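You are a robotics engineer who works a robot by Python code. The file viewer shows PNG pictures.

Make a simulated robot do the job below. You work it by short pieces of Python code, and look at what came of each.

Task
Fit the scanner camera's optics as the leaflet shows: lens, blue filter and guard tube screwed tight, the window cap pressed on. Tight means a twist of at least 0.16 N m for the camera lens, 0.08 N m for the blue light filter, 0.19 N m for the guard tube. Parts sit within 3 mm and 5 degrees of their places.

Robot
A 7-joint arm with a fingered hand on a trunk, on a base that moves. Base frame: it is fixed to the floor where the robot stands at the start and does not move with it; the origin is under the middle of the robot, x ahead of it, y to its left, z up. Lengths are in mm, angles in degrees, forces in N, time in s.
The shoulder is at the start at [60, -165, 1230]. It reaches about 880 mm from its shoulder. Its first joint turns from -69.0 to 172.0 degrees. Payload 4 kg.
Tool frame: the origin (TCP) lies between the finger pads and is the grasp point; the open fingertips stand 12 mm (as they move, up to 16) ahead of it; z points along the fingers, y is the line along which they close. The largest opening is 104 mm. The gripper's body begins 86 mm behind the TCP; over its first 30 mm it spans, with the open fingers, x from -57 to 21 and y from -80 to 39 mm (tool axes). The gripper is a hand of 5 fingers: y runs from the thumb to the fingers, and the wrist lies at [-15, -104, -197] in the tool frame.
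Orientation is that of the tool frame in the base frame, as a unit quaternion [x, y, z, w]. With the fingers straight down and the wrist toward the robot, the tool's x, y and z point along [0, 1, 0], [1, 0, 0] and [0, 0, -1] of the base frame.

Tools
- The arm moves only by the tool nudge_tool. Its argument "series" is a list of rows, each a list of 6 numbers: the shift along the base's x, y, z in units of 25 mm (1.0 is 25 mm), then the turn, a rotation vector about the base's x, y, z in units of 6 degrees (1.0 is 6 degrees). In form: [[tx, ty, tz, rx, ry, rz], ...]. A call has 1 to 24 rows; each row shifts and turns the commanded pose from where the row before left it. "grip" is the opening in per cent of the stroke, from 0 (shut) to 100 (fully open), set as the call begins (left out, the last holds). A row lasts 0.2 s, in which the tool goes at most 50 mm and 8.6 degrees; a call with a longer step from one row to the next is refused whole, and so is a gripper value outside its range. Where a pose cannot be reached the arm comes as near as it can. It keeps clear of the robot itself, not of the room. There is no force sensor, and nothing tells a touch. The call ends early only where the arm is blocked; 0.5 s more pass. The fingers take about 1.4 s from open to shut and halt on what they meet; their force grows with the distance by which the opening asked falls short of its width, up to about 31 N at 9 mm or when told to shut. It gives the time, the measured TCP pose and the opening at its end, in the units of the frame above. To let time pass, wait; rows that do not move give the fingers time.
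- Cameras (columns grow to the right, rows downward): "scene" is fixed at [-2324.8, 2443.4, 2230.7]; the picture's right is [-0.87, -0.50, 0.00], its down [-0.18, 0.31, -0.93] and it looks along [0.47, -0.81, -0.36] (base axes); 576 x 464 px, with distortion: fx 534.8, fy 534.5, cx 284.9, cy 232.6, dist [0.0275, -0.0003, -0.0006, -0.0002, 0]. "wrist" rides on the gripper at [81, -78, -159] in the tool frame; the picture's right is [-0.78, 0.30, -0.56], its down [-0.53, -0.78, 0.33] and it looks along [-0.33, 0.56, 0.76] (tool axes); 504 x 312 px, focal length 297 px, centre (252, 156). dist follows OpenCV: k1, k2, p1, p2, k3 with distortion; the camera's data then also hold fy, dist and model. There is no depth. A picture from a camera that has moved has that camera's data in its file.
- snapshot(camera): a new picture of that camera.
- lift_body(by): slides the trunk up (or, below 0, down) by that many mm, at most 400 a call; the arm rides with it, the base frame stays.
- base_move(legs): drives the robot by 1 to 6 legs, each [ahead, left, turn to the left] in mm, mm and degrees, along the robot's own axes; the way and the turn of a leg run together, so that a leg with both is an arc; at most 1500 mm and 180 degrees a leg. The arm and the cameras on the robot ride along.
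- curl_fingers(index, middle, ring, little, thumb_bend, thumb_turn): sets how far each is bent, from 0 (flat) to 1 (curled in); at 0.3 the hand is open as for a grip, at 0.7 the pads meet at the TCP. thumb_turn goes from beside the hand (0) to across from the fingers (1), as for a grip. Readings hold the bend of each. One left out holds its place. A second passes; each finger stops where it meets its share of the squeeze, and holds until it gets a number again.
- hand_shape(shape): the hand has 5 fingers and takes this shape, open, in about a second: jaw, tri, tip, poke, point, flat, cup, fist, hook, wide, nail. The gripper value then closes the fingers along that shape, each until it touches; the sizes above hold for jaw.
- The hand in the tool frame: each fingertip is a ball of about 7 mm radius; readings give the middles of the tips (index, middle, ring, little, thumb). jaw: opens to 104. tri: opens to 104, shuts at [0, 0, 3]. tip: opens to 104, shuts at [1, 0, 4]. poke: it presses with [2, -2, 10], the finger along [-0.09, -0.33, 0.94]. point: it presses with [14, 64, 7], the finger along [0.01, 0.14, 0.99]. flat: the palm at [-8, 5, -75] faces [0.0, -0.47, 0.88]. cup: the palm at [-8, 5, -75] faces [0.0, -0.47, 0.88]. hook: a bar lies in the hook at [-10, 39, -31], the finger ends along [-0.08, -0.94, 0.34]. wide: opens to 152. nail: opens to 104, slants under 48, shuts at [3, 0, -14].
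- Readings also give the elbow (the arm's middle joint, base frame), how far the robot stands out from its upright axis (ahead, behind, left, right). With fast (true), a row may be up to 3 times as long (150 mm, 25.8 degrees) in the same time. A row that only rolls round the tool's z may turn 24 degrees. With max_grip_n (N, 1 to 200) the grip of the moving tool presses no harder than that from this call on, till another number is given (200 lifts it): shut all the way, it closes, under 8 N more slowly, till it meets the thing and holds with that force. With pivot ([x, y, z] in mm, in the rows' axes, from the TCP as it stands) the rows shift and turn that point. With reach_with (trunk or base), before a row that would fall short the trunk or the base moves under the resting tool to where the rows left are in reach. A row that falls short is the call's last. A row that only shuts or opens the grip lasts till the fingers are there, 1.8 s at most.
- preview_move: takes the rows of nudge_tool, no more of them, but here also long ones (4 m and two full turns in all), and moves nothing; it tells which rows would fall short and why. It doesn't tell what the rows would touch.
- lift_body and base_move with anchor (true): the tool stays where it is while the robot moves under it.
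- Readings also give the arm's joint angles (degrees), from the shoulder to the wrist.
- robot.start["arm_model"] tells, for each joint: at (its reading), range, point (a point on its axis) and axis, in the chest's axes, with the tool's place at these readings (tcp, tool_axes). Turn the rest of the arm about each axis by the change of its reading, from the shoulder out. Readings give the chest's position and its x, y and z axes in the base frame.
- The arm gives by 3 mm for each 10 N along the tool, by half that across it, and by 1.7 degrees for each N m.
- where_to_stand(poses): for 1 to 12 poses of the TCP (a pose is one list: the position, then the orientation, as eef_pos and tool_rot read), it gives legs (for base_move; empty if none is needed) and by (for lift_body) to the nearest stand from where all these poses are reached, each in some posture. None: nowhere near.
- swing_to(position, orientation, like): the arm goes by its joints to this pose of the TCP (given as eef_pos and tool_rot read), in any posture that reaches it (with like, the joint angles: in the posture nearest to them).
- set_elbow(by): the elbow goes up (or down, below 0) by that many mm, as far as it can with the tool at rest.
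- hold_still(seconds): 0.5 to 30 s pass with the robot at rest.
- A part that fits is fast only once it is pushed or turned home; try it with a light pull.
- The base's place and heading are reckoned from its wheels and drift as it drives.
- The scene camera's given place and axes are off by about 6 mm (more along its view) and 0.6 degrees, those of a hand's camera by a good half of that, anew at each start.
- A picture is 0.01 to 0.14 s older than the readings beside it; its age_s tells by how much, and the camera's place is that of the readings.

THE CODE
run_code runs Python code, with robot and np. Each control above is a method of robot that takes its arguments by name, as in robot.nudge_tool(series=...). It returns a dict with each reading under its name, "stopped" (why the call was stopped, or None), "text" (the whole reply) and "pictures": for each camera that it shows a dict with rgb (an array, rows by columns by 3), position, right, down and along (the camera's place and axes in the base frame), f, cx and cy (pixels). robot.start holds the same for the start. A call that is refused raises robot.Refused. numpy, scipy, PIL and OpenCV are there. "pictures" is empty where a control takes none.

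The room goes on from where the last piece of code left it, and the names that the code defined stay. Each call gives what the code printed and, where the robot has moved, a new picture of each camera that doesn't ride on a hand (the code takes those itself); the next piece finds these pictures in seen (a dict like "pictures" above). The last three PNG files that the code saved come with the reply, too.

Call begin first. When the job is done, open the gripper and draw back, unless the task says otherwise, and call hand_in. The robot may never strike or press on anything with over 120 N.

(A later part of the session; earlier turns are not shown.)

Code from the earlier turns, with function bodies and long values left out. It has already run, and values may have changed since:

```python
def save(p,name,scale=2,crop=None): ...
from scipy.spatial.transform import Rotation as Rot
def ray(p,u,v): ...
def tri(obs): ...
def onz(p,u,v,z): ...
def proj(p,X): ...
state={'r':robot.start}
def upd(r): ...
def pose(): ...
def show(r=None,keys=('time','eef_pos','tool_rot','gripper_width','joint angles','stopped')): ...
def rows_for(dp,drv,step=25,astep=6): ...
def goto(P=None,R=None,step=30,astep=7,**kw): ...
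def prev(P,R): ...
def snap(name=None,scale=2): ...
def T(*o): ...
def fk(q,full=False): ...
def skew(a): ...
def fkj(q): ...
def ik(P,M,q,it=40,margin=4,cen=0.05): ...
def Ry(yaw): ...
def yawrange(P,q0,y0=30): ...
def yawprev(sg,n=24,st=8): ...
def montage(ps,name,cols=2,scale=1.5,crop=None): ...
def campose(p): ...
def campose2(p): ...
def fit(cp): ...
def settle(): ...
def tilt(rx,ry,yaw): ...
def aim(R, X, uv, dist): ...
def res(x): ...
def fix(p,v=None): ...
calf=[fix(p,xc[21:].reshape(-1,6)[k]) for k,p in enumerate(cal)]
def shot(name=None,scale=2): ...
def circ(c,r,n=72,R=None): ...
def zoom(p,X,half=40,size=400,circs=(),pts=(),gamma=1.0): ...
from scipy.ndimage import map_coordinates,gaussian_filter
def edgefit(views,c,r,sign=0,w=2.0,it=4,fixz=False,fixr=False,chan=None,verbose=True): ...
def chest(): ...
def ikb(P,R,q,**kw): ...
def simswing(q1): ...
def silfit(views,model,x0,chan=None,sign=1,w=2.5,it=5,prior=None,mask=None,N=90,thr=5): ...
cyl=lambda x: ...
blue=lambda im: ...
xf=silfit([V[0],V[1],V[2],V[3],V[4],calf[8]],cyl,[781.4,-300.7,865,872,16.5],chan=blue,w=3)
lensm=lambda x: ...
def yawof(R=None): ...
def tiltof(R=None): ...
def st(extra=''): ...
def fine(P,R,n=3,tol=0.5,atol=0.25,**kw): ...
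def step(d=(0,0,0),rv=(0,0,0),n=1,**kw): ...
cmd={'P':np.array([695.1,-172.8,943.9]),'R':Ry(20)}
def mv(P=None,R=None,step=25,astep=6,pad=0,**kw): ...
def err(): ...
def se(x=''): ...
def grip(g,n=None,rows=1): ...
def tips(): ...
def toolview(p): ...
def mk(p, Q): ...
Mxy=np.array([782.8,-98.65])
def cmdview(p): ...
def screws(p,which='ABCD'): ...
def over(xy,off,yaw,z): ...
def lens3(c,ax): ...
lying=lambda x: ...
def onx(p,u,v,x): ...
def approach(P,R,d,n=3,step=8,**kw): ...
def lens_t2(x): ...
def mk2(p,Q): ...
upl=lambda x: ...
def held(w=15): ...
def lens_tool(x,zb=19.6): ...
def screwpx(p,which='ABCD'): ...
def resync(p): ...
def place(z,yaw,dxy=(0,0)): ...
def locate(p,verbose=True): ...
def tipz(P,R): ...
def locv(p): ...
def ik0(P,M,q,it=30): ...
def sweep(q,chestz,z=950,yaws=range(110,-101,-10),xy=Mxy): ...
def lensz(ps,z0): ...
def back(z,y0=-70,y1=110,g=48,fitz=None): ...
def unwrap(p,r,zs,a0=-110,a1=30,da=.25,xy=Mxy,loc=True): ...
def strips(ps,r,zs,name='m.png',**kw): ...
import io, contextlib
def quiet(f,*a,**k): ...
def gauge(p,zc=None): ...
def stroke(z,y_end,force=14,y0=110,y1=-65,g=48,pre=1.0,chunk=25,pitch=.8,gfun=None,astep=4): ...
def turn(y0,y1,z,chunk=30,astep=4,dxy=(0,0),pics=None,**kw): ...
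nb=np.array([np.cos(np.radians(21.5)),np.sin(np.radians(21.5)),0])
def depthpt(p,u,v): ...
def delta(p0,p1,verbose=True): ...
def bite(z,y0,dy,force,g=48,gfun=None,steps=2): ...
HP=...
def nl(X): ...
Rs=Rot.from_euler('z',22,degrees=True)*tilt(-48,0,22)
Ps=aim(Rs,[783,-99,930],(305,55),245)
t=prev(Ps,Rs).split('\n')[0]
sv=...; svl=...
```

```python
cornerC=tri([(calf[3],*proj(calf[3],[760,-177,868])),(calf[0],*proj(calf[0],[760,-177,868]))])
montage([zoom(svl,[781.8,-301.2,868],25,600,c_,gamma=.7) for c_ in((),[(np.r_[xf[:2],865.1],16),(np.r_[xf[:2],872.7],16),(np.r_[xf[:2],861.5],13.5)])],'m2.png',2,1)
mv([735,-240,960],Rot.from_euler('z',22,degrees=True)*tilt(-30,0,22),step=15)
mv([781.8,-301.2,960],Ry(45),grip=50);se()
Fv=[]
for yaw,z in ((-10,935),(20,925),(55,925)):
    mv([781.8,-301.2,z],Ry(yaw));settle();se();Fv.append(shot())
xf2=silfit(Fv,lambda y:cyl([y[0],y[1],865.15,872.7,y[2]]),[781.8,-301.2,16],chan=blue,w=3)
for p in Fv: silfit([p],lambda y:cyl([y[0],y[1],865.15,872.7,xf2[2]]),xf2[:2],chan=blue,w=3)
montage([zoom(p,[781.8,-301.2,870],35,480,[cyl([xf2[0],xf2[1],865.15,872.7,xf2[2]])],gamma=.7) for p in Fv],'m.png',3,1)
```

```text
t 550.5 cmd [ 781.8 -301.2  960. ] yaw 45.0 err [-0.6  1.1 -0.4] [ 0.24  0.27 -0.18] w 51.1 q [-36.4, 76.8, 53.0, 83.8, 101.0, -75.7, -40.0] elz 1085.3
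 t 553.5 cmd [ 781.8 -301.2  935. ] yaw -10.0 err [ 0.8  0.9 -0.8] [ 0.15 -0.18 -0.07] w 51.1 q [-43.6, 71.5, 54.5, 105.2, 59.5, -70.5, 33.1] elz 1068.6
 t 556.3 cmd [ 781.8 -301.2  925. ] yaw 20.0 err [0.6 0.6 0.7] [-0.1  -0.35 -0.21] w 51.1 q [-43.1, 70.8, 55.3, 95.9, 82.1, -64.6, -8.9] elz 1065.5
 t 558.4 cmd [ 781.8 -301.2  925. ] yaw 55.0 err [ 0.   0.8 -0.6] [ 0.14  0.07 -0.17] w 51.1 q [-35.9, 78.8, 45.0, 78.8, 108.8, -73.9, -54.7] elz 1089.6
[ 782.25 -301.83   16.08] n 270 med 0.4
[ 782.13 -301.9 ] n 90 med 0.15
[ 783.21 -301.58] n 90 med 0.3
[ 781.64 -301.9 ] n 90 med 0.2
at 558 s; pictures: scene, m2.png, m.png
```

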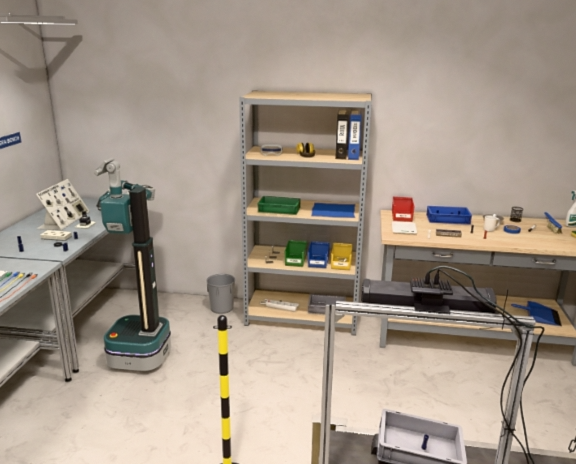

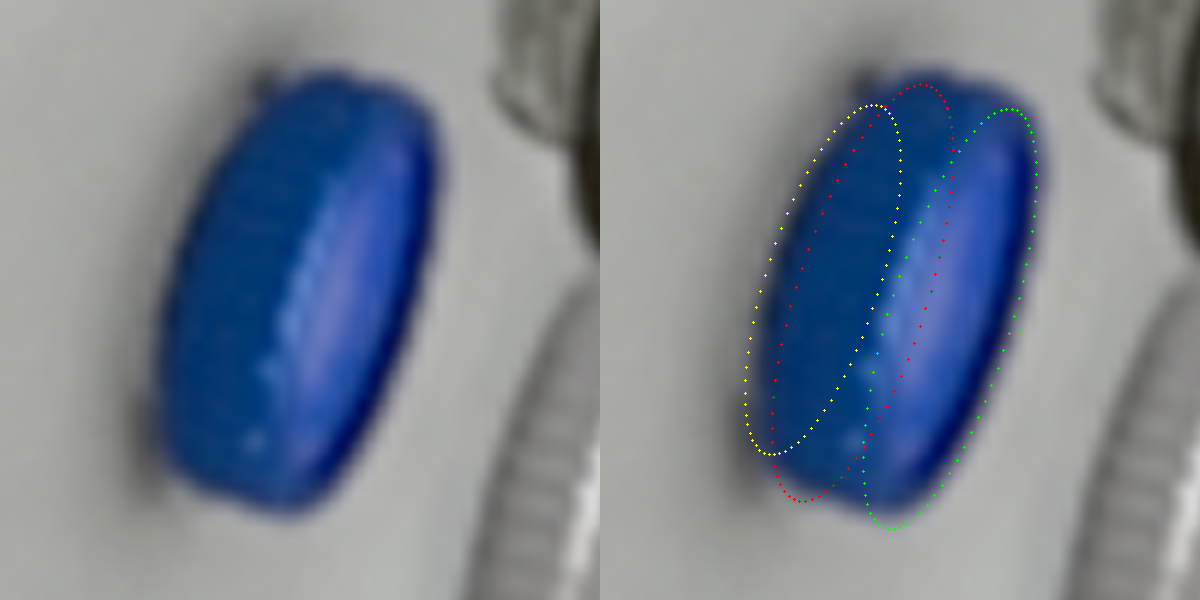

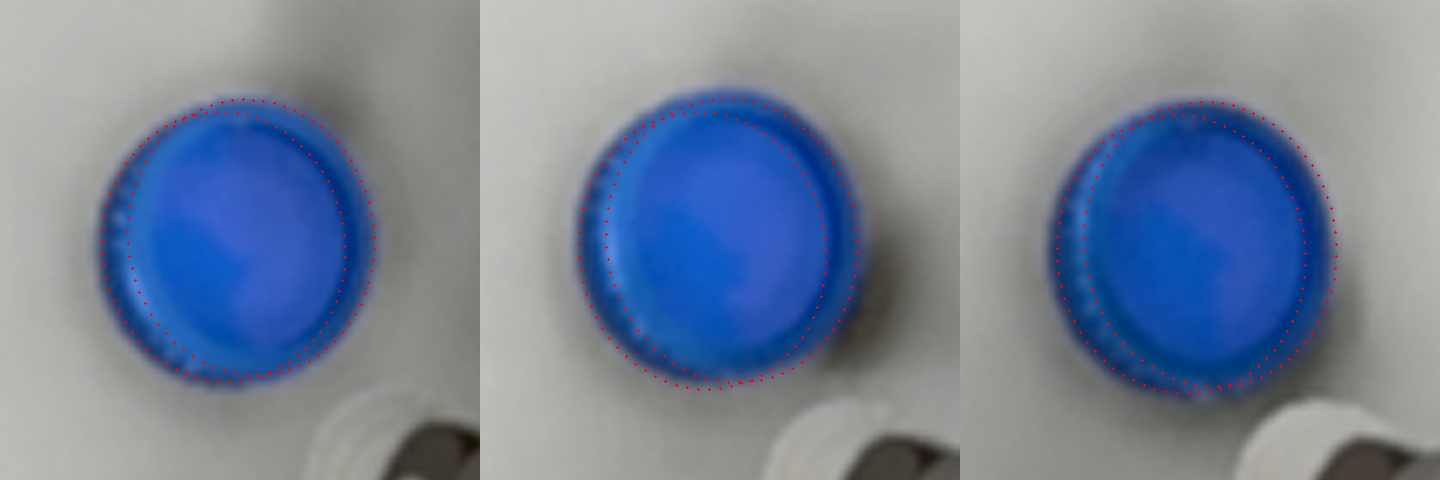

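```python
Fxy=np.array([782.1,-301.7])
G=over(Fxy,(0,0.6),55,876)
print(approach(G,Ry(55),[0,0,33],grip=42));se()
g0=shot()
filt_tool=lambda x,zt=0:Rot.from_rotvec([x[3],x[4],0],degrees=True).apply(np.vstack([circ([0,0,zt],16.05),circ([0,0,zt+7.55],16.05)]))+x[:3]
def mkf(p,Q):
    u0,v0=proj(p,[0,0,3]);X=(Q[:,0]-u0)*5+300;Y=(Q[:,1]-v0)*5+300
    return ~((Y>365)&(X>180)&(X<420))
x=silfit([toolview(g0)],lambda y:filt_tool(np.r_[y[0],y[1],3.3,0,0]),[0,0],chan=blue,mask=mkf)
o=Ry(55).apply([x[0],x[1]-0.6,0])
mv([G[0]+o[0],G[1]+o[1],872.7],step=1.5);settle();se();g1=shot()
x=silfit([toolview(g1)],lambda y:filt_tool(np.r_[y[0],y[1],0,0,0]),[0,0],chan=blue,mask=mkf)
grip(0,10);settle();se();print(tips().tolist());g2=shot()
mv(cmd['P']+[0,0,4],step=2);upd(robot.hold_still(seconds=3));se();print(tips().tolist());g3=shot()
montage([zoom(toolview(p),[0,0,3],45,600,gamma=.7) for p in(g0,g1,g2,g3)],'m.png',2,1)
```

```text
[-0.72  1.26  0.03]
 t 563.5 cmd [ 781.8 -302.2  876. ] yaw 55.0 err [ 1.1 -1.9  0.1] [ 0.14  0.07 -0.17] w 43.1 q [-39.8, 79.6, 39.7, 77.0, 113.5, -66.5, -59.8] elz 1092.5
[1.64 1.3 ] n 62 med 0.4
 t 564.8 cmd [ 780.8 -300.7  872.7] yaw 55.0 err [ 0.3 -0.5 -0.5] [ 0.11 -0.03 -0.17] w 43.3 q [-39.8, 79.5, 39.1, 77.3, 113.6, -65.7, -59.8] elz 1089.1
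[-0.32  0.39] n 59 med 0.21
 t 566.0 cmd [ 780.8 -300.7  872.7] yaw 55.0 err [ 0.1 -0.6 -0.4] [ 0.07  0.22 -0.17] w 26.0 q [-39.8, 79.5, 39.1, 77.3, 113.6, -65.8, -59.8] elz 1089.1
[[9.2, 20.7, 4.5], [-8.9, 21.0, 3.5], [-0.4, -22.1, 2.6]]
 t 569.7 cmd [ 780.8 -300.7  876.7] yaw 55.0 err [ 1.8 -0.9 -0.5] [ 0.14  0.07 -0.17] w 24.5 q [-39.6, 79.4, 39.7, 77.5, 113.1, -66.4, -59.4] elz 1087.1
[[9.3, 19.5, 3.5], [-8.6, 18.9, 4.7], [0.1, -21.4, 3.1]]
at 570 s; pictures: scene, m.png
```

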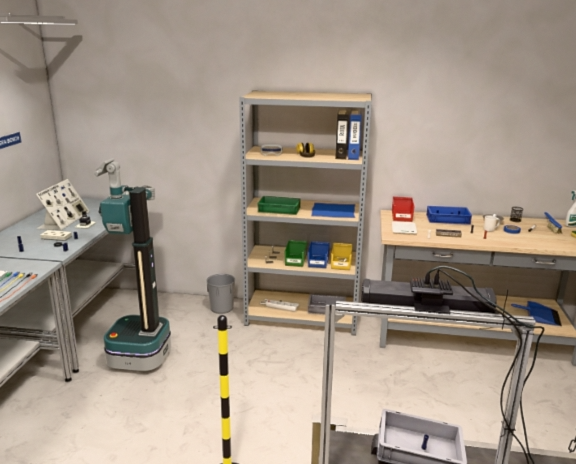

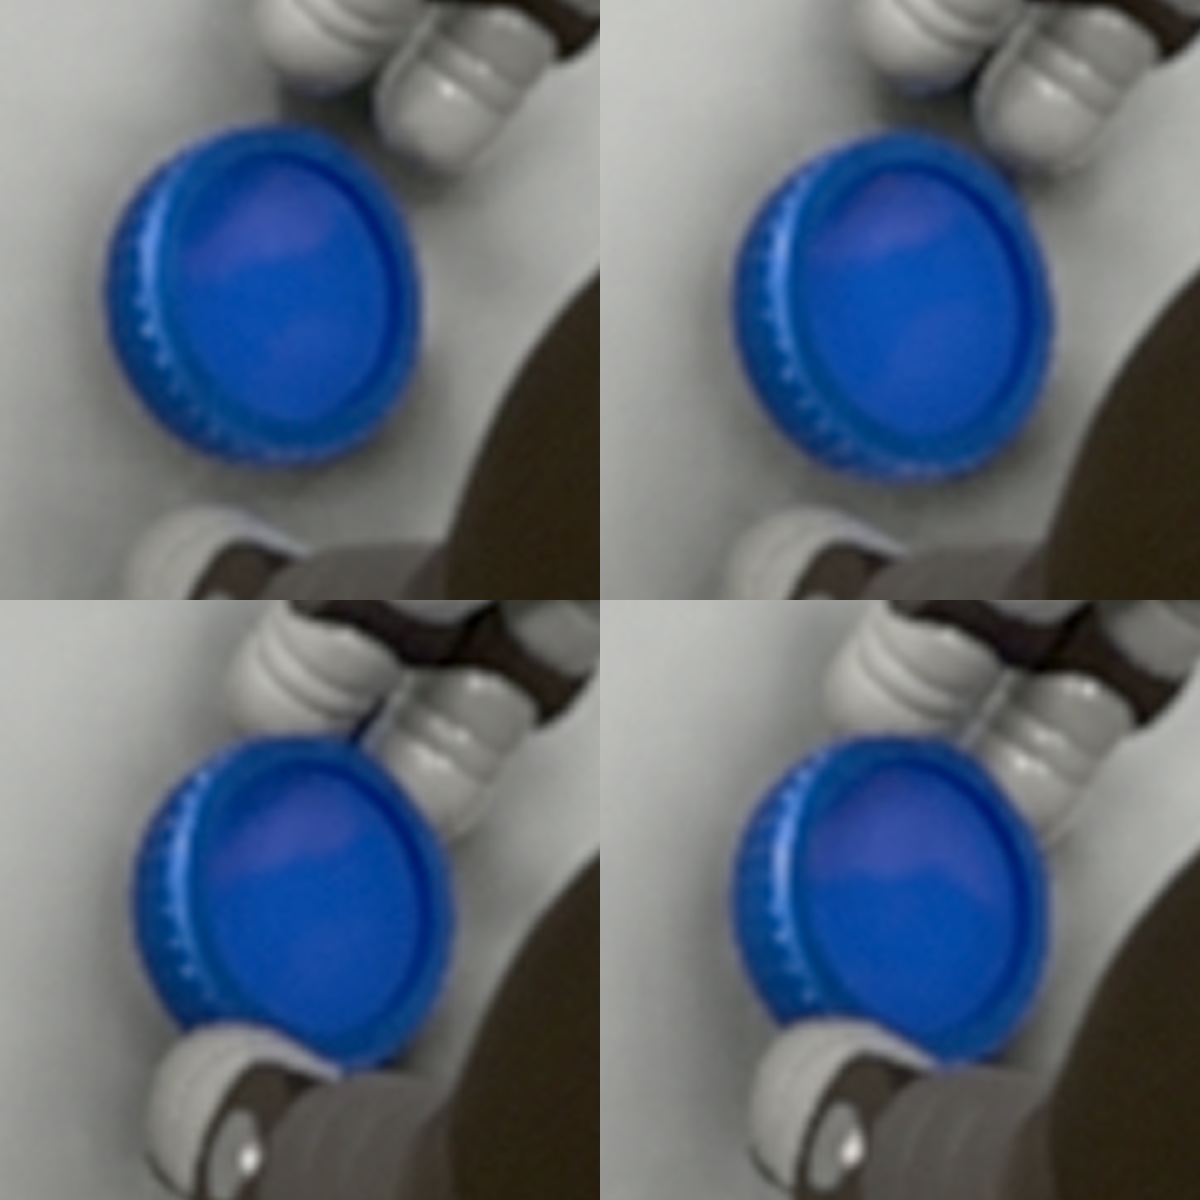

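```python
def ringpts(tv,C,chan,sign,w=2.0):
    g=chan(tv['rgb'].astype(float));Cc=proj(tv,C);t=np.roll(Cc,-1,0)-np.roll(Cc,1,0);n=np.c_[t[:,1],-t[:,0]];n/=np.linalg.norm(n,axis=1)[:,None]
    n*=np.sign(((Cc-Cc.mean(0))*n).sum(1))[:,None];ss=np.arange(-w,w+.01,.1);Q=Cc[:,None]+n[:,None]*ss[None,:,None]
    f=lambda Q:map_coordinates(g,[Q[...,1]-.5,Q[...,0]-.5],order=3,mode='nearest')
    G=(f(Q+n[:,None]*.5)-f(Q-n[:,None]*.5))*sign;j=G.argmax(1);return Q[np.arange(len(C)),j],n,(j>0)&(j<len(ss)-1),G.max(1)
def fitfilt(p):
    x=quiet(silfit,[toolview(p)],lambda y:filt_tool(np.r_[y[0],y[1],0,0,0]),[0,0],chan=blue,mask=mkf)
    return silfit([toolview(p)],filt_tool,[x[0],x[1],0,0,0],chan=blue,mask=mkf,prior=lambda y:np.array([y[2]/.5]))
for p in(g1,g2,g3):x=fitfilt(p)
d=np.abs(g2['rgb'].astype(float)-g3['rgb']).astype(np.uint8)*3
q=toolview(g3);q2=dict(q);q2['rgb']=d
montage([zoom(q,[0,0,3],45,600,[filt_tool(x)],gamma=.7),zoom(q2,[0,0,3],45,600)],'m.png',2,1)
```

```text
[ 0.1  -0.15 -0.01 -3.42 -3.39] n 60 med 0.18
[ 0.47  0.26  0.    1.41 -7.54] n 60 med 0.19
[ 0.4   0.07 -0.   -0.08 -4.05] n 60 med 0.18
at 570 s; pictures: m.png
```

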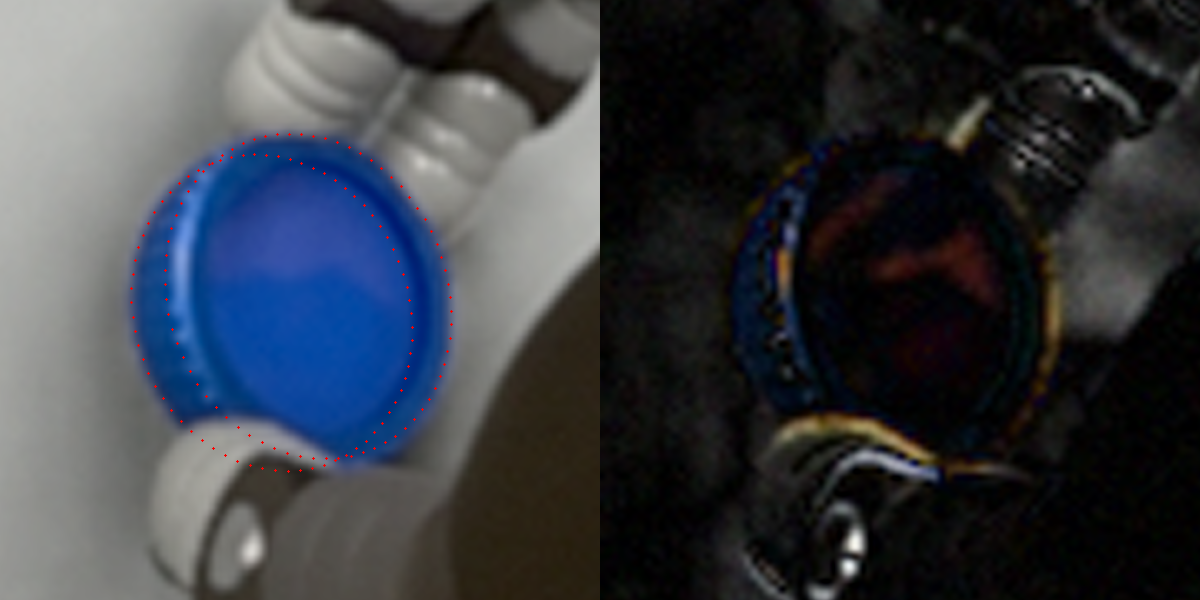

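```python
part={'o':np.array([0,0.4,11.3]),'R':Rot.identity()}
for z in (915,955,992):
    mv([cmd['P'][0],cmd['P'][1],z],step=7);held()
se()
P0=cmd['P'].copy();P1,R1=place(981,105)
for k in (1,2,3,4):
    mv(P0+(P1-P0)*k/4,Ry(55+12.5*k),step=8,astep=3);held()
settle();se();h0=shot();resync(h0)
mv(*place(972,105),step=3);settle();se();h1=shot();resync(h1)
for p in(g3,h0,h1):
    x=silfit([toolview(p)],lambda y:filt_tool(np.r_[y[0],y[1],0,0,0]),[0,0],chan=blue,mask=mkf)
h1l=locv(h1)
montage([zoom(toolview(g3),[0,0,3],45,600,gamma=.7),zoom(toolview(h1),[0,0,3],45,600,gamma=.7),zoom(h1l,[783,-99,965],60,600,[(np.r_[Mxy,966.3],15.8),(np.r_[Mxy,945.5],16.5)],gamma=.6)],'m.png',2,1)
```

```text
t 574.4 cmd [ 780.8 -300.7  992. ] yaw 55.0 err [0.4 0.5 0.9] [ 0.14  0.07 -0.17] w 25.5 q [-32.8, 81.6, 52.3, 78.0, 107.2, -83.3, -49.8] elz 1100.1
 t 582.2 cmd [782.9 -99.  992.3] yaw 105.0 err [ 1.7 -0.4 -0.2] [0.1  0.13 0.17] w 25.0 q [-49.1, 111.9, 42.4, 78.5, 142.7, -79.3, -85.3] elz 1218.7
   loc BCD true-cmd [2.4  0.06 0.3 ] [0.15 0.1  0.14]
 t 583.9 cmd [782.9 -99.  983.3] yaw 105.0 err [-0.9 -1.2  1. ] [0.1  0.13 0.17] w 25.0 q [-49.3, 111.0, 42.0, 79.6, 142.2, -78.4, -85.4] elz 1212.5
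   loc BC true-cmd [-1.01 -0.93  1.2 ] [0.11 0.14 0.24]
[0.1  0.18] n 59 med 0.3
[ 0.11 -0.  ] n 59 med 0.8
[0.02 0.04] n 59 med 0.7
at 584 s; pictures: scene, m.png
```

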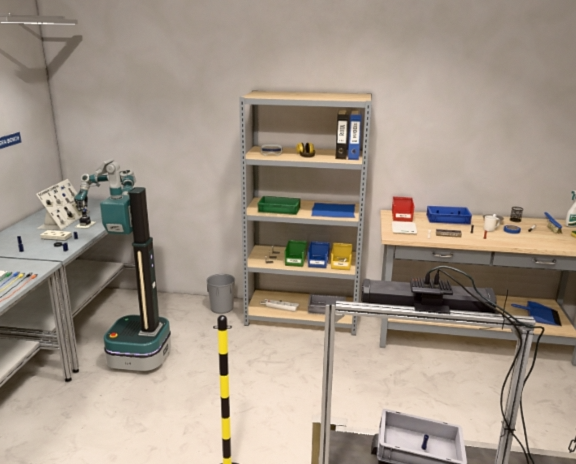

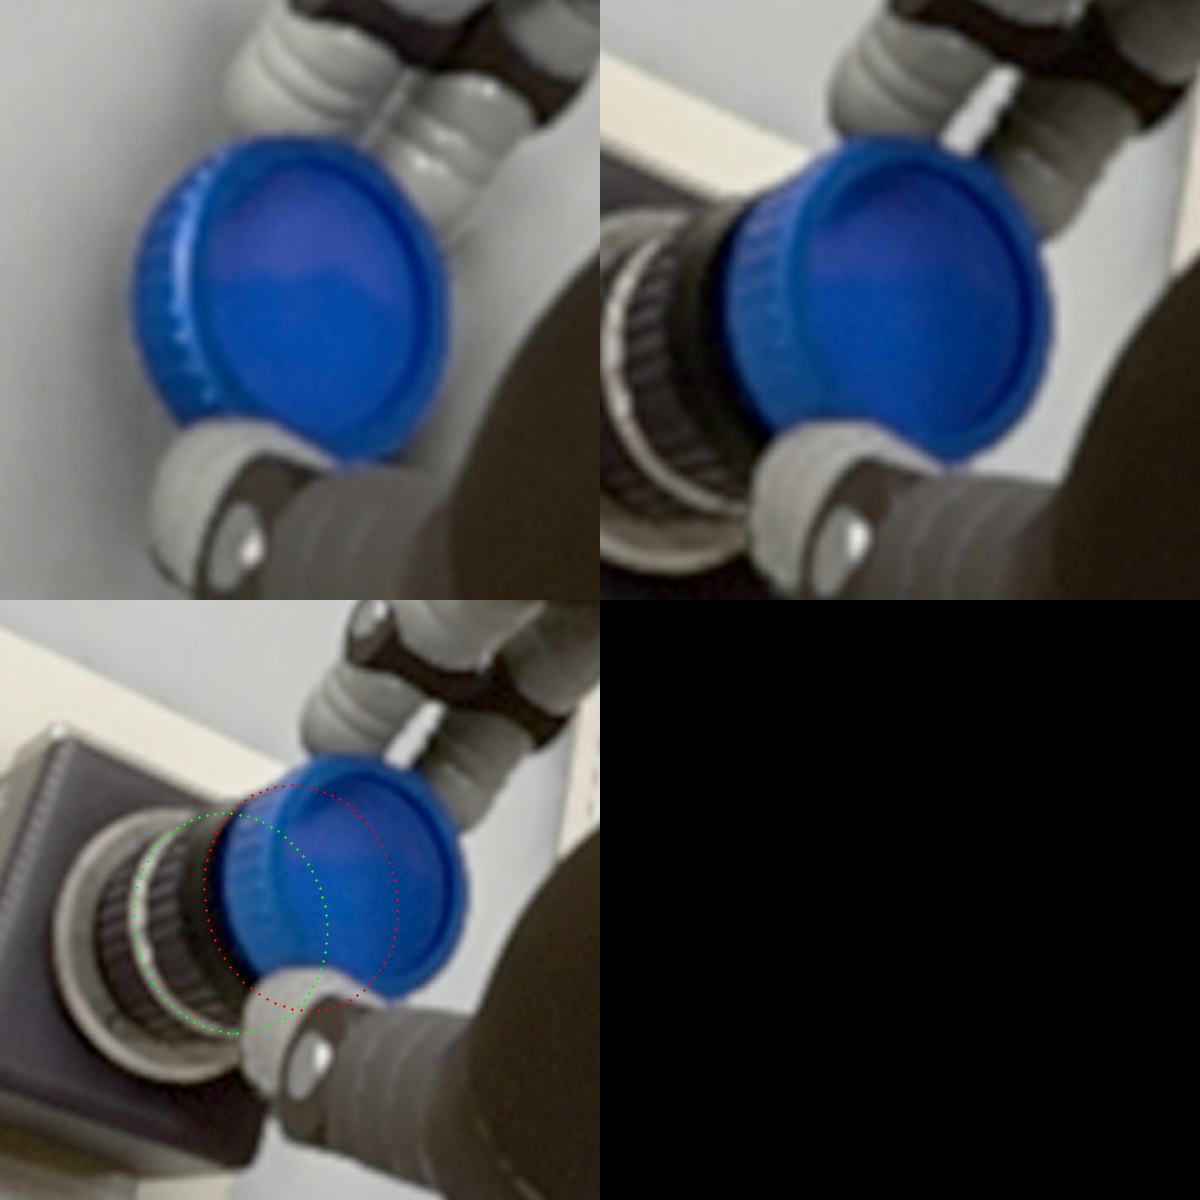

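```python
def centre(zs,yaw,verbose=True):
    Es=[];As=[]
    for z in zs:
        mv(*place(z,yaw),step=2);settle();p=shot();P,R=locate(p,verbose);Es.append(P-cmd['P']);As.append((R*cmd['R'].inv()).as_rotvec())
    e=np.mean(Es,0);cmd['P']=cmd['P']+e;cmd['R']=Rot.from_rotvec(np.mean(As,0))*cmd['R'];print('centre shift',e)
part={'o':np.array([0,0.2,11.3]),'R':Rot.identity()}
centre([973,972,971,970,969],105)
E=[]
for z in (968,966.5,965,963.5):
    mv(*place(z,105),step=1.5);settle();E.append(shot());print(z,end=' ');locate(E[-1])
    if len(E)>1: delta(E[-2],E[-1])
montage([zoom(toolview(p),[0,0,5],45,600,gamma=.6) for p in E],'m.png',2,1)
```

```text
loc BC true-cmd [ 0.42  0.21 -0.97] [-0.17 -0.21 -0.27]
   loc BCD true-cmd [ 0.6  -0.18 -0.57] [-0.22 -0.18 -0.36]
   loc BCD true-cmd [ 0.59  0.12 -1.26] [-0.16 -0.19 -0.31]
   loc BCD true-cmd [-0.21 -0.26 -0.9 ] [-0.18 -0.14 -0.35]
   loc BC true-cmd [-0.18 -0.14 -0.74] [-0.21 -0.19 -0.29]
centre shift [ 0.24 -0.05 -0.89]
968    loc BC true-cmd [-0.39 -0.13 -1.03] [-0.07 -0.07  0.24]
966.5    loc BC true-cmd [-0.44 -0.04  0.13] [-0.06 -0.08  0.25]
   delta [-0.41  0.02  0.37 -0.09 -0.14 -0.01] sd [0.72 0.38 1.31 0.17 0.29 0.07] n 45
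965    loc BC true-cmd [-0.17  0.26  0.78] [-0.09 -0.01  0.21]
   delta [ 0.39  0.28 -1.12  0.05  0.1  -0.01] sd [0.38 0.2  0.68 0.09 0.16 0.03] n 41
963.5    loc BC true-cmd [0.03 0.45 2.1 ] [-0.09  0.    0.18]
   delta [ 0.01  0.26 -0.05 -0.03 -0.07 -0.  ] sd [0.17 0.08 0.29 0.04 0.07 0.01] n 46
at 593 s; pictures: scene, m.png
```

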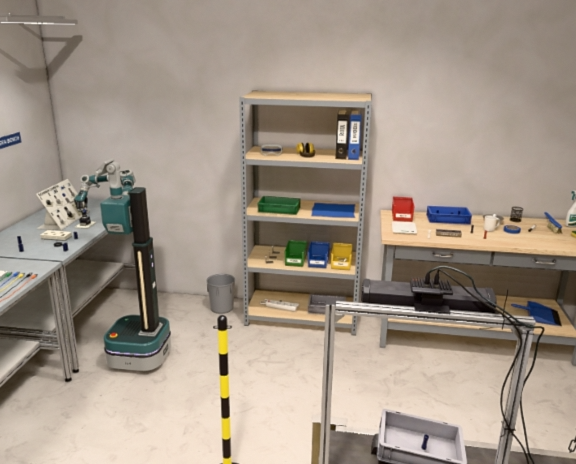

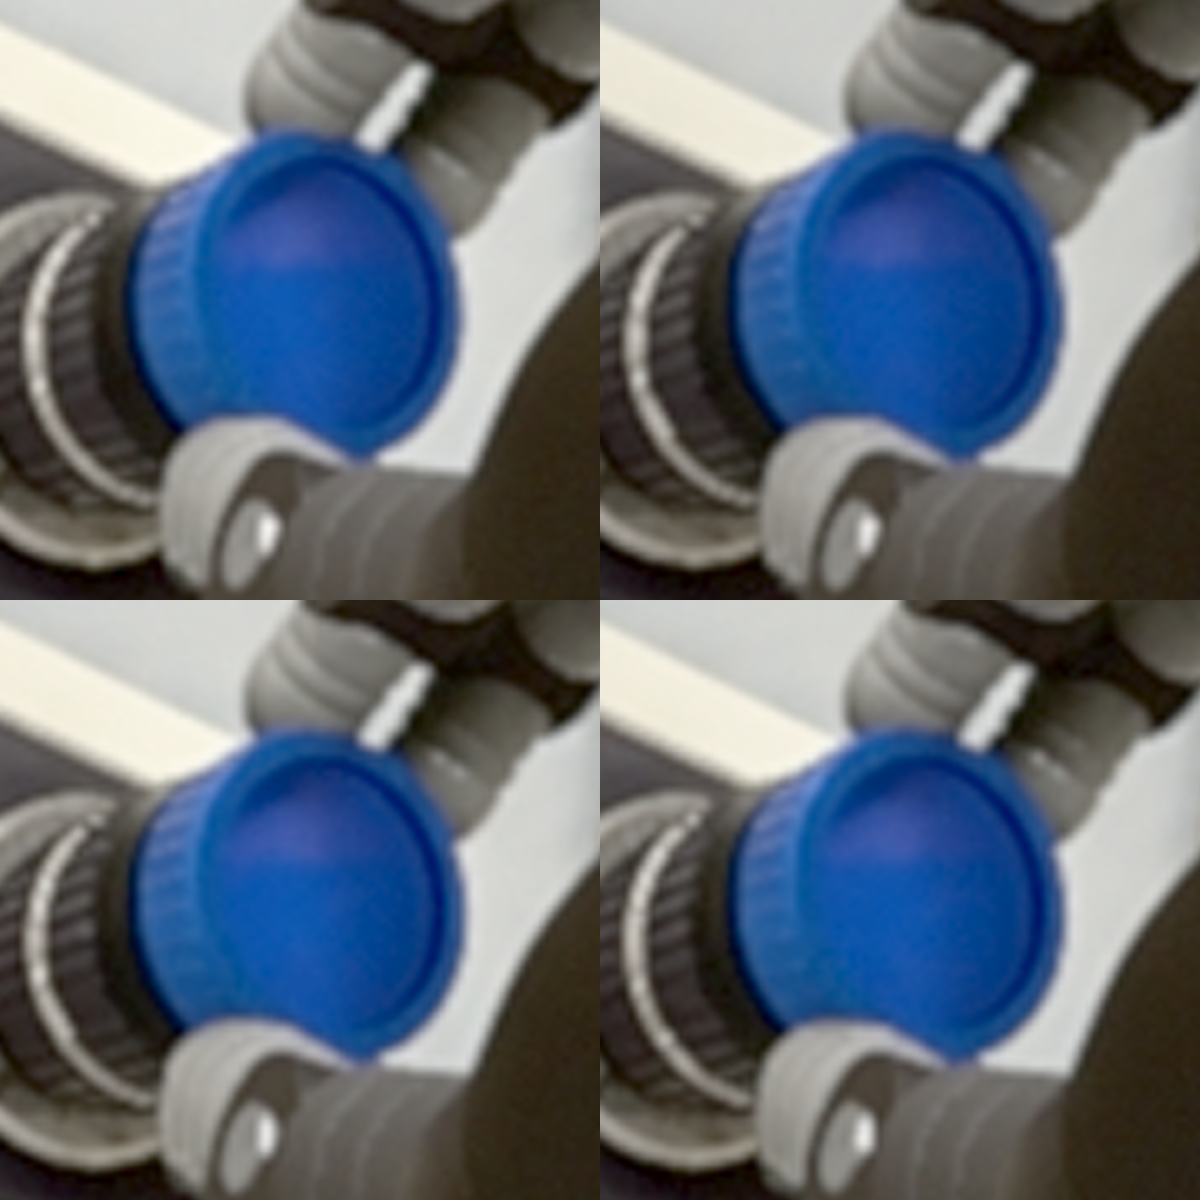

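```python
mv(*place(964,105),step=1)
E=[shot()]
turn(105,-70,[964,963.6],chunk=25,pics=E)
montage([zoom(toolview(p),[0,0,5],45,360,gamma=.6) for p in E],'m.png',4,1)
mv(*place(965.6,-70),step=1);settle();p0=shot();locate(p0)
mv(*place(968,-70),step=1);settle();p1=shot();locate(p1);delta(p0,p1)
mv(*place(965.6,-70),step=1);settle();p2=shot();locate(p2);delta(p1,p2)
montage([zoom(toolview(p),[0,0,5],45,480,gamma=.6) for p in(p0,p1,p2)],'m2.png',3,1)
```

```text
yaw 80 tip [ -0.1   0.8 965.6] yawerr 0.22 w 24.6 tipx [ 8.9 -8.  -0.9] tipy [ 18.5  19.2 -20.9]
  yaw 55 tip [  0.7   0.3 964.9] yawerr 0.14 w 25.7 tipx [ 8.9 -8.   0.4] tipy [ 18.5  19.2 -22.1]
  yaw 30 tip [  0.6   0.9 964.5] yawerr 0.10 w 24.9 tipx [ 8.9 -9.3  0.4] tipy [ 18.5  18.  -22.1]
  yaw 5 tip [  0.9  -0.2 964.9] yawerr -0.03 w 25.0 tipx [ 8.9 -8.4  0.4] tipy [ 19.1  18.  -22.1]
  yaw -20 tip [  0.8   0.2 965.1] yawerr 0.04 w 25.0 tipx [ 8.9 -8.4  0.4] tipy [ 19.1  19.3 -22.1]
  yaw -45 tip [  1.    0.1 964.8] yawerr 0.24 w 24.6 tipx [  8.9 -10.    0.4] tipy [ 19.1  19.1 -22.1]
  yaw -70 tip [  0.9  -0.4 964.9] yawerr 0.27 w 25.4 tipx [ 8.9 -9.7 -0.1] tipy [ 19.1  19.3 -22. ]
  q [-47.0, 125.9, 38.9, 105.5, 81.7, -96.1, 131.9] t 608.3
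   loc AD true-cmd [ 0.71 -0.28 -0.17] [-0.21  0.15  0.25]
   loc AD true-cmd [ 0.56 -0.71 -1.87] [-0.12  0.25  0.35]
   delta [-1.35  0.35 -0.51  0.06 -0.54 -0.13] sd [2.72 1.15 2.72 0.36 1.49 0.47] n 44
   loc AD true-cmd [ 0.77 -0.26  0.27] [-0.19  0.12  0.26]
   delta [ 0.34  0.03 -0.27  0.04 -0.05  0.03] sd [0.13 0.07 0.16 0.02 0.07 0.02] n 58
at 612 s; pictures: scene, m.png, m2.png
```

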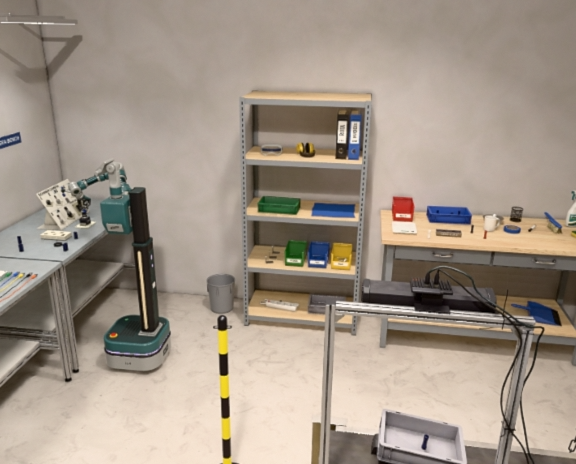

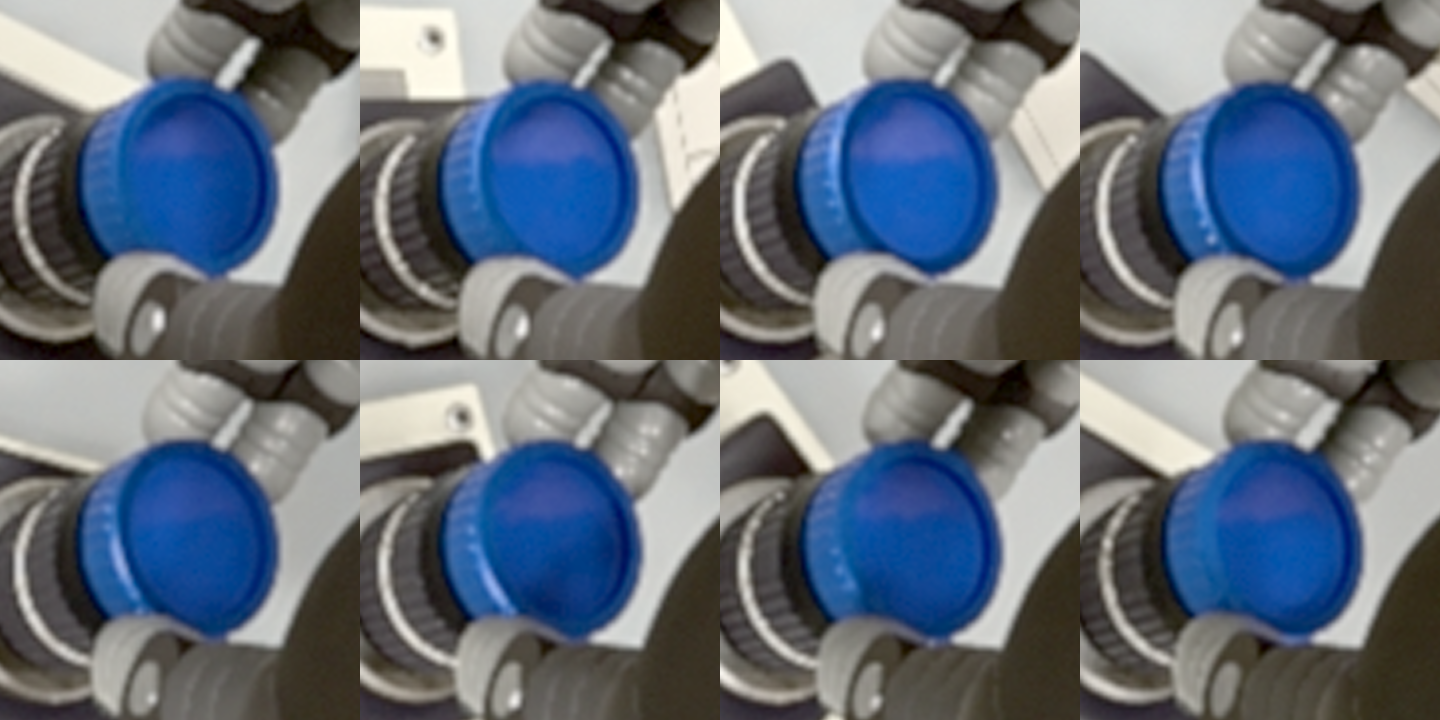

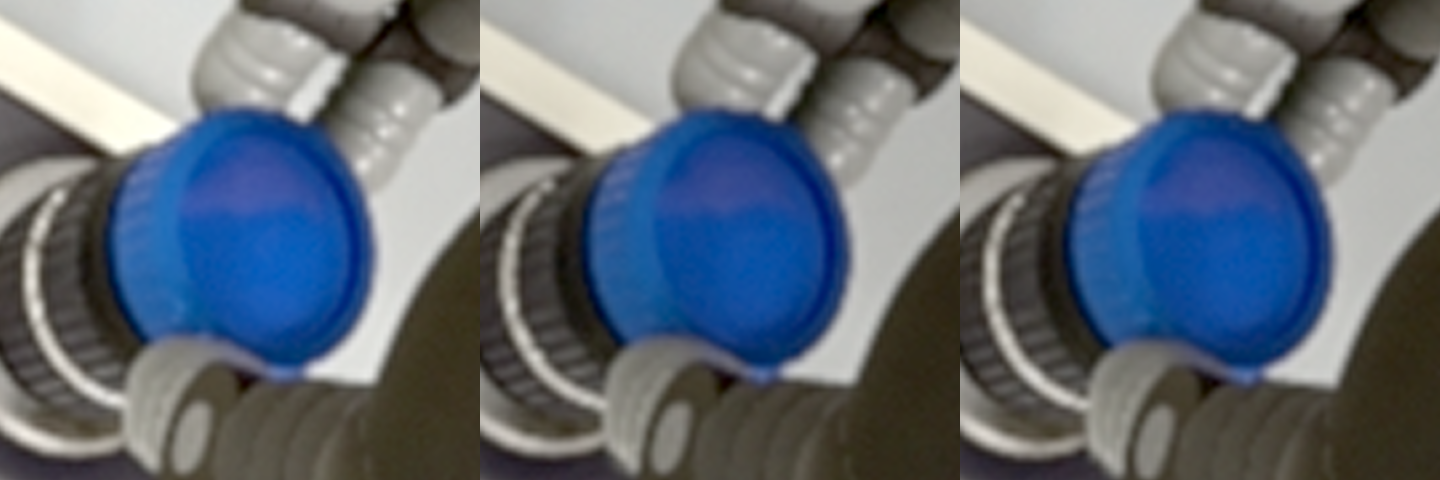

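```python
def fgauge(p):
    q=locv(p)
    zs=np.arange(938,953,.1);u=unwrap(q,16.5,zs,-55,-15,1,loc=False).mean(1);w=np.clip(u-(u.max()+np.median(u))/2,0,None);zr=(w*zs).sum()/w.sum()
    # lower edge of the blue rim
    qb=dict(q);b=q['rgb'].astype(float);qb['rgb']=np.repeat((b[...,2]*0.6+b[...,1]*0.4)[...,None],3,2)
    zs=np.arange(962,975,.1);u=unwrap(qb,16.0,zs,-55,-15,1,loc=False).mean(1);gz=np.gradient(gaussian_filter(u,4));w=np.clip(gz-gz.max()*.6,0,None);zb=(w*zs).sum()/w.sum()
    an=np.arange(-60,-5,.25);u=unwrap(qb,16.0,zb+np.arange(2,6,.4),-60,-5,.25,loc=False).mean(0)
    u=(u-np.polyval(np.polyfit(an,u,3),an))*np.hanning(len(an));cc=(u*np.exp(2j*np.pi*an/PER)).sum()/len(an)*4
    if p.get('dbg'):print([(pp,round(abs((u*np.exp(2j*np.pi*an/pp)).sum())/len(an)*4,1)) for pp in (6,7.5,9,10,11.25,12,15)])
    return '%.1f/%+.1f/%.0f'%(zb-zr+945.5,np.angle(cc)/2/np.pi*PER,abs(cc))
PER=10
E[0]['dbg']=1;E[2]['dbg']=1
print([fgauge(p) for p in E])
E=stroke(965.6,-70,force=9,y0=105,y1=-70,g=44,pre=.7,gfun=fgauge,pitch=.5)
E=stroke(965.6,-70,force=9,y0=105,y1=-70,g=44,pre=.7,gfun=fgauge,pitch=.5)
montage([zoom(toolview(p),[0,0,5],45,360,gamma=.6) for p in E],'m.png',4,1)
```

```text
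[(6, np.float64(0.0)), (7.5, np.float64(0.1)), (9, np.float64(1.6)), (10, np.float64(2.3)), (11.25, np.float64(1.8)), (12, np.float64(1.2)), (15, np.float64(0.9))]
[(6, np.float64(0.2)), (7.5, np.float64(0.7)), (9, np.float64(1.8)), (10, np.float64(2.1)), (11.25, np.float64(1.4)), (12, np.float64(0.6)), (15, np.float64(1.1))]
['967.9/+0.4/2', '967.7/-1.9/3', '967.6/-0.5/2', '967.5/+0.3/3', '967.7/+0.5/2', '967.7/-0.1/1', '967.6/-0.8/1', '967.4/+1.8/1']
   loc BC true-cmd [-0.68  0.81  0.47] [ 0.3  -0.1   0.19]
   loc BC true-cmd [ 0.39 -0.95 -0.28] [ 0.06 -0.25  0.3 ]
  yaw 80 tip [  1.1   0.  964.7] yawerr -0.15 w 26.6 tipx [ 8.9 -7.5 -0.4] tipy [ 19.6  18.8 -22. ]
  yaw 55 tip [  1.   -0.4 964.6] yawerr 0.20 w 26.6 tipx [ 8.9 -7.5 -0.4] tipy [ 19.6  18.8 -22. ]
  yaw 30 tip [  1.5  -0.4 964.2] yawerr -0.17 w 27.1 tipx [ 8.3 -8.9  0.9] tipy [ 18.3  17.8 -22.2]
  yaw 5 tip [  0.7  -0.5 964.9] yawerr -0.02 w 25.7 tipx [ 7.8 -8.5 -1.6] tipy [ 19.4  19.2 -21.9]
  yaw -20 tip [  0.3  -0.5 964.8] yawerr 0.20 w 25.4 tipx [ 8.9 -8.8 -0.1] tipy [ 20.7  18.  -22.2]
  yaw -45 tip [  0.6  -0.8 964.7] yawerr 0.05 w 24.5 tipx [ 9.2 -8.4 -0.1] tipy [ 18.5  19.4 -22.2]
  yaw -70 tip [  0.2  -0.5 964.5] yawerr 0.07 w 24.5 tipx [ 9.2 -8.4 -0.1] tipy [ 18.5  19.4 -22.2]
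  q [-44.1, 127.7, 34.9, 105.6, 83.9, -93.6, 132.2] t 639.1
['967.4/-3.8/2', '967.4/-3.7/2', '967.4/+4.5/2', '967.4/-3.2/2', '967.4/+4.4/2', '967.2/-3.8/1', '967.1/-5.0/1', '967.1/+4.8/1']
   loc BC true-cmd [ 0.84 -0.05 -0.69] [-0.05  0.01  0.05]
   loc BC true-cmd [ 0.06 -0.75 -0.71] [-0.02 -0.04  0.06]
  yaw 80 tip [  0.1  -0.8 964.7] yawerr 0.12 w 26.5 tipx [ 9.1 -8.   0.5] tipy [ 21.2  20.8 -21.2]
  yaw 55 tip [ -0.   -0.3 964.5] yawerr -0.03 w 26.5 tipx [ 9.1 -7.8  0.5] tipy [ 19.9  19.8 -21.2]
  yaw 30 tip [  0.2  -0.2 964.4] yawerr -0.11 w 27.4 tipx [ 9.1 -7.8  1.3] tipy [ 19.9  19.8 -21.4]
  yaw 5 tip [ -0.2   0.7 964.8] yawerr -0.11 w 26.0 tipx [ 8.4 -9.2 -1. ] tipy [ 18.5  20.2 -22.1]
  yaw -20 tip [  0.5   0.5 964.8] yawerr -0.04 w 25.8 tipx [ 8.6 -8.6 -0.4] tipy [ 18.8  19.3 -22.3]
  yaw -45 tip [  0.1   0.2 964.7] yawerr 0.01 w 26.1 tipx [ 7.4 -7.4 -0.4] tipy [ 20.   19.7 -22.3]
  yaw -70 tip [  0.2   0.4 964.4] yawerr -0.02 w 26.1 tipx [ 9.1 -7.4  0.1] tipy [ 19.3  19.7 -20.6]
  q [-40.3, 130.0, 30.4, 105.7, 86.7, -90.8, 132.1] t 666.1
['967.2/-0.4/2', '967.1/-2.9/2', '967.1/-3.8/2', '967.0/-4.3/2', '967.1/+3.7/2', '966.9/+4.6/2', '966.8/+3.6/1', '966.6/+2.1/2']
at 667 s; pictures: scene, m.png
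```

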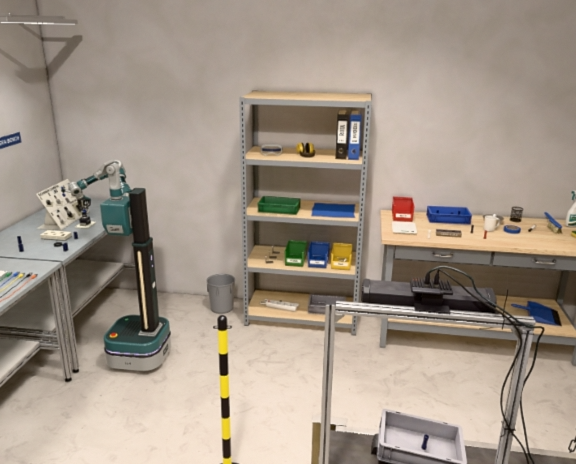

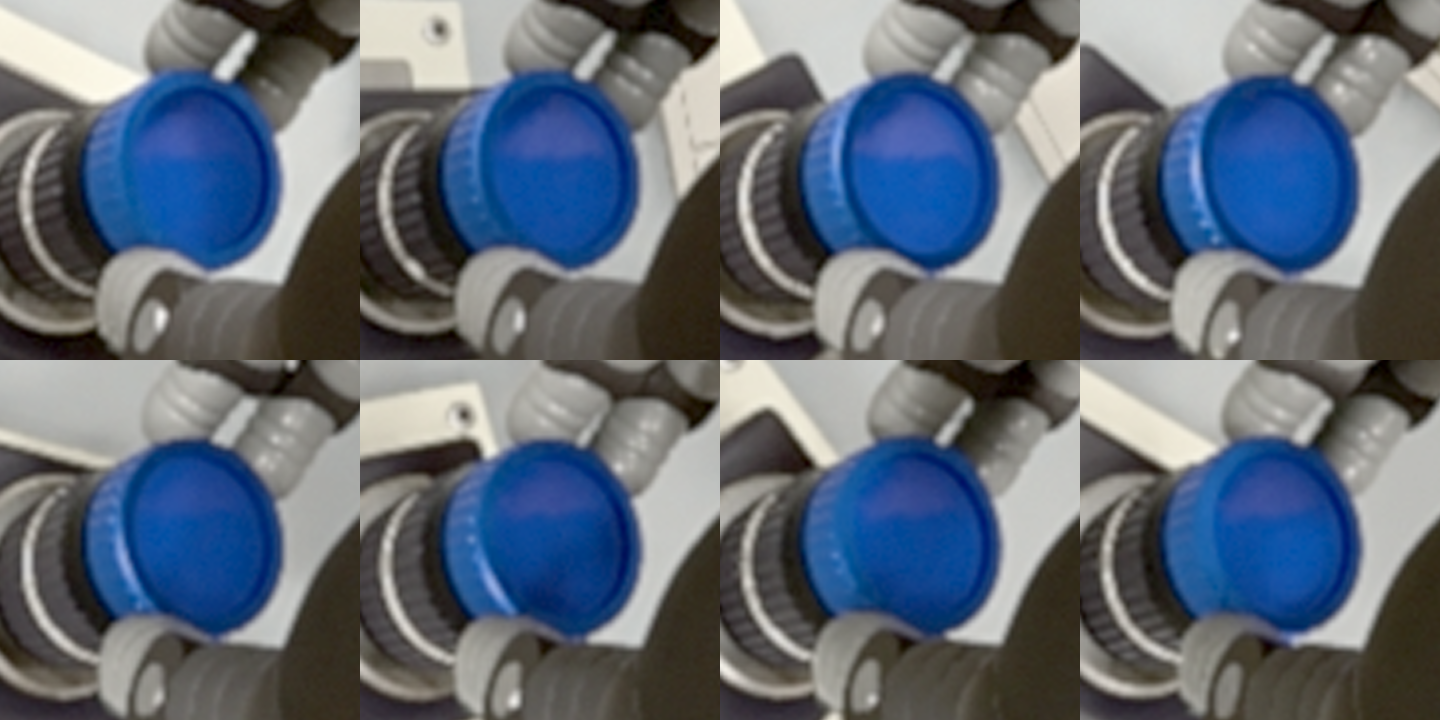

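```python
def stroke2(z,force,y0=105,y1=-70,g=44,pre=.7,chunk=25,pitch=.5,gfun=None,lim=1.9):
    grip(g);settle()
    mv(*place(z,y0),astep=7.5);settle();p=shot();quiet(resync,p)
    quiet(centre,[z+.8,z],y0);mv(*place(z,y0));settle()
    grip(0,force);settle()
    mv(*place(z-pre,y0),step=1);settle();E=[shot()];y=y0;tp=tipz(*locate(E[0],False));hit=False
    while y>y1+1:
        za=z-pre-pitch*(y0-y)/360
        with contextlib.redirect_stdout(io.StringIO()) as f: turn(y,y-chunk,[za,za-pitch*chunk/360],chunk=chunk,pics=E)
        print(f.getvalue().split('\n')[0],gfun(E[-1]) if gfun else '')
        y-=chunk;t2=tipz(*locate(E[-1],False))
        if np.linalg.norm((t2-tp)[:2])>lim or abs(tips()[2,0])>2.6: hit=True;print('  resistance');break
        tp=t2
    print('  q',state['r']['joint angles'],'t',state['r']['time'])
    return E,y,hit
for k in range(3):
    E,y,hit=stroke2(965.6,9,gfun=fgauge)
    if hit:break
montage([zoom(toolview(p),[0,0,5],45,360,gamma=.6) for p in E],'m.png',4,1)
```

```text
yaw 80 tip [  0.    0.2 965.1] yawerr 0.22 w 24.8 tipx [10.3 -9.  -1.2] tipy [ 19.   19.6 -21.9] 966.8/-2.8/2
  yaw 55 tip [  0.1   0.3 965.1] yawerr 0.34 w 23.2 tipx [ 8.9 -8.4 -0.2] tipy [ 19.3  18.2 -21.4] 966.7/-3.0/2
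  yaw 30 tip [  0.6   0.2 964.7] yawerr 0.11 w 25.1 tipx [ 8.9 -9.1 -0.2] tipy [ 19.3  19.1 -21.4] 966.8/-1.6/2
  yaw 5 tip [  0.5   0.3 965.1] yawerr -0.02 w 24.1 tipx [ 8.9 -9.1  0.3] tipy [ 19.3  19.1 -21.5] 966.6/-2.0/1
  yaw -20 tip [  0.9   0.3 964.4] yawerr -0.01 w 24.0 tipx [ 8.5 -9.1 -1. ] tipy [ 17.6  19.1 -22.2] 966.6/-4.9/1
  yaw -45 tip [  0.9  -0.2 964.6] yawerr 0.31 w 24.0 tipx [ 8.5 -9.1 -0.1] tipy [ 17.6  19.1 -21.4] 966.4/-2.5/1
  yaw -70 tip [  0.5  -0.4 964.4] yawerr 0.35 w 25.4 tipx [ 8.5 -9.1 -0.1] tipy [ 18.9  19.1 -21.4] 966.6/-2.9/1
  q [-40.6, 130.6, 29.8, 105.6, 86.6, -90.4, 131.9] t 695.9
  yaw 80 tip [  0.7   0.2 964.4] yawerr 0.17 w 26.3 tipx [ 9.3 -8.9  0.5] tipy [ 19.4  18.6 -22.4] 966.5/+2.1/2
  yaw 55 tip [  1.1   0.3 963.9] yawerr 0.16 w 26.4 tipx [ 8.4 -8.9  0.5] tipy [ 18.6  18.6 -22.2] 966.4/+4.9/2
  yaw 30 tip [  0.9  -0.1 964.4] yawerr 0.07 w 24.9 tipx [ 8.4 -7.5  0.7] tipy [ 18.6  18.8 -22.1] 966.5/+3.4/3
  yaw 5 tip [  0.7   0.5 964.2] yawerr 0.42 w 25.8 tipx [ 8.4 -9.1  0.7] tipy [ 18.6  18.5 -22.1] 966.5/+3.2/2
  yaw -20 tip [  0.5  -0.1 963.9] yawerr 0.35 w 26.7 tipx [ 8.4 -9.1  0.7] tipy [ 18.6  18.5 -22.1] 966.2/+4.1/1
  yaw -45 tip [  0.6   0.2 963.9] yawerr 0.29 w 26.5 tipx [ 8.4 -9.1 -0.1] tipy [ 18.6  18.5 -22. ] 966.2/+3.7/1
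  yaw -70 tip [  0.4  -0.4 963. ] yawerr 0.03 w 27.0 tipx [ 8.3 -9.1  0.7] tipy [ 18.7  18.5 -22.7] 965.9/-4.6/2
  q [-38.5, 133.3, 26.0, 105.4, 89.1, -87.3, 132.3] t 726.0
  yaw 80 tip [  0.    1.2 964.8] yawerr -0.11 w 26.3 tipx [ 8.9 -8.4 -0.8] tipy [ 18.5  19.  -22.6] 965.9/+0.4/2
  yaw 55 tip [  0.2   1.6 964.5] yawerr -0.09 w 27.4 tipx [ 8.9 -8.4 -0.6] tipy [ 18.5  19.  -23. ] 966.0/+0.0/2
  yaw 30 tip [  0.4   0.7 965. ] yawerr -0.04 w 25.9 tipx [ 8.9 -8.4 -1. ] tipy [ 18.5  19.  -22.8] 967.5/-1.0/3
  yaw 5 tip [  0.6   0.5 965.2] yawerr 0.05 w 25.8 tipx [ 8.9 -8.4  0.3] tipy [ 18.4  19.  -23. ] 967.2/+1.6/2
  yaw -20 tip [  1.    0.3 965.1] yawerr -0.16 w 26.5 tipx [ 8.9 -8.4  0.3] tipy [ 18.6  19.  -23. ] 965.8/+2.4/2
  yaw -45 tip [  1.5   0.3 964.9] yawerr 0.05 w 26.8 tipx [ 8.9 -8.8 -0.9] tipy [ 18.6  20.2 -23.1] 965.7/+0.6/1
  yaw -70 tip [  1.9   0.1 965.4] yawerr -0.19 w 25.1 tipx [ 7.9 -9.   0.7] tipy [ 17.7  19.5 -21.4] 965.7/+1.2/1
  q [-38.2, 133.9, 25.5, 105.0, 89.9, -87.1, 131.9] t 755.8
at 756 s; pictures: scene, m.png
```

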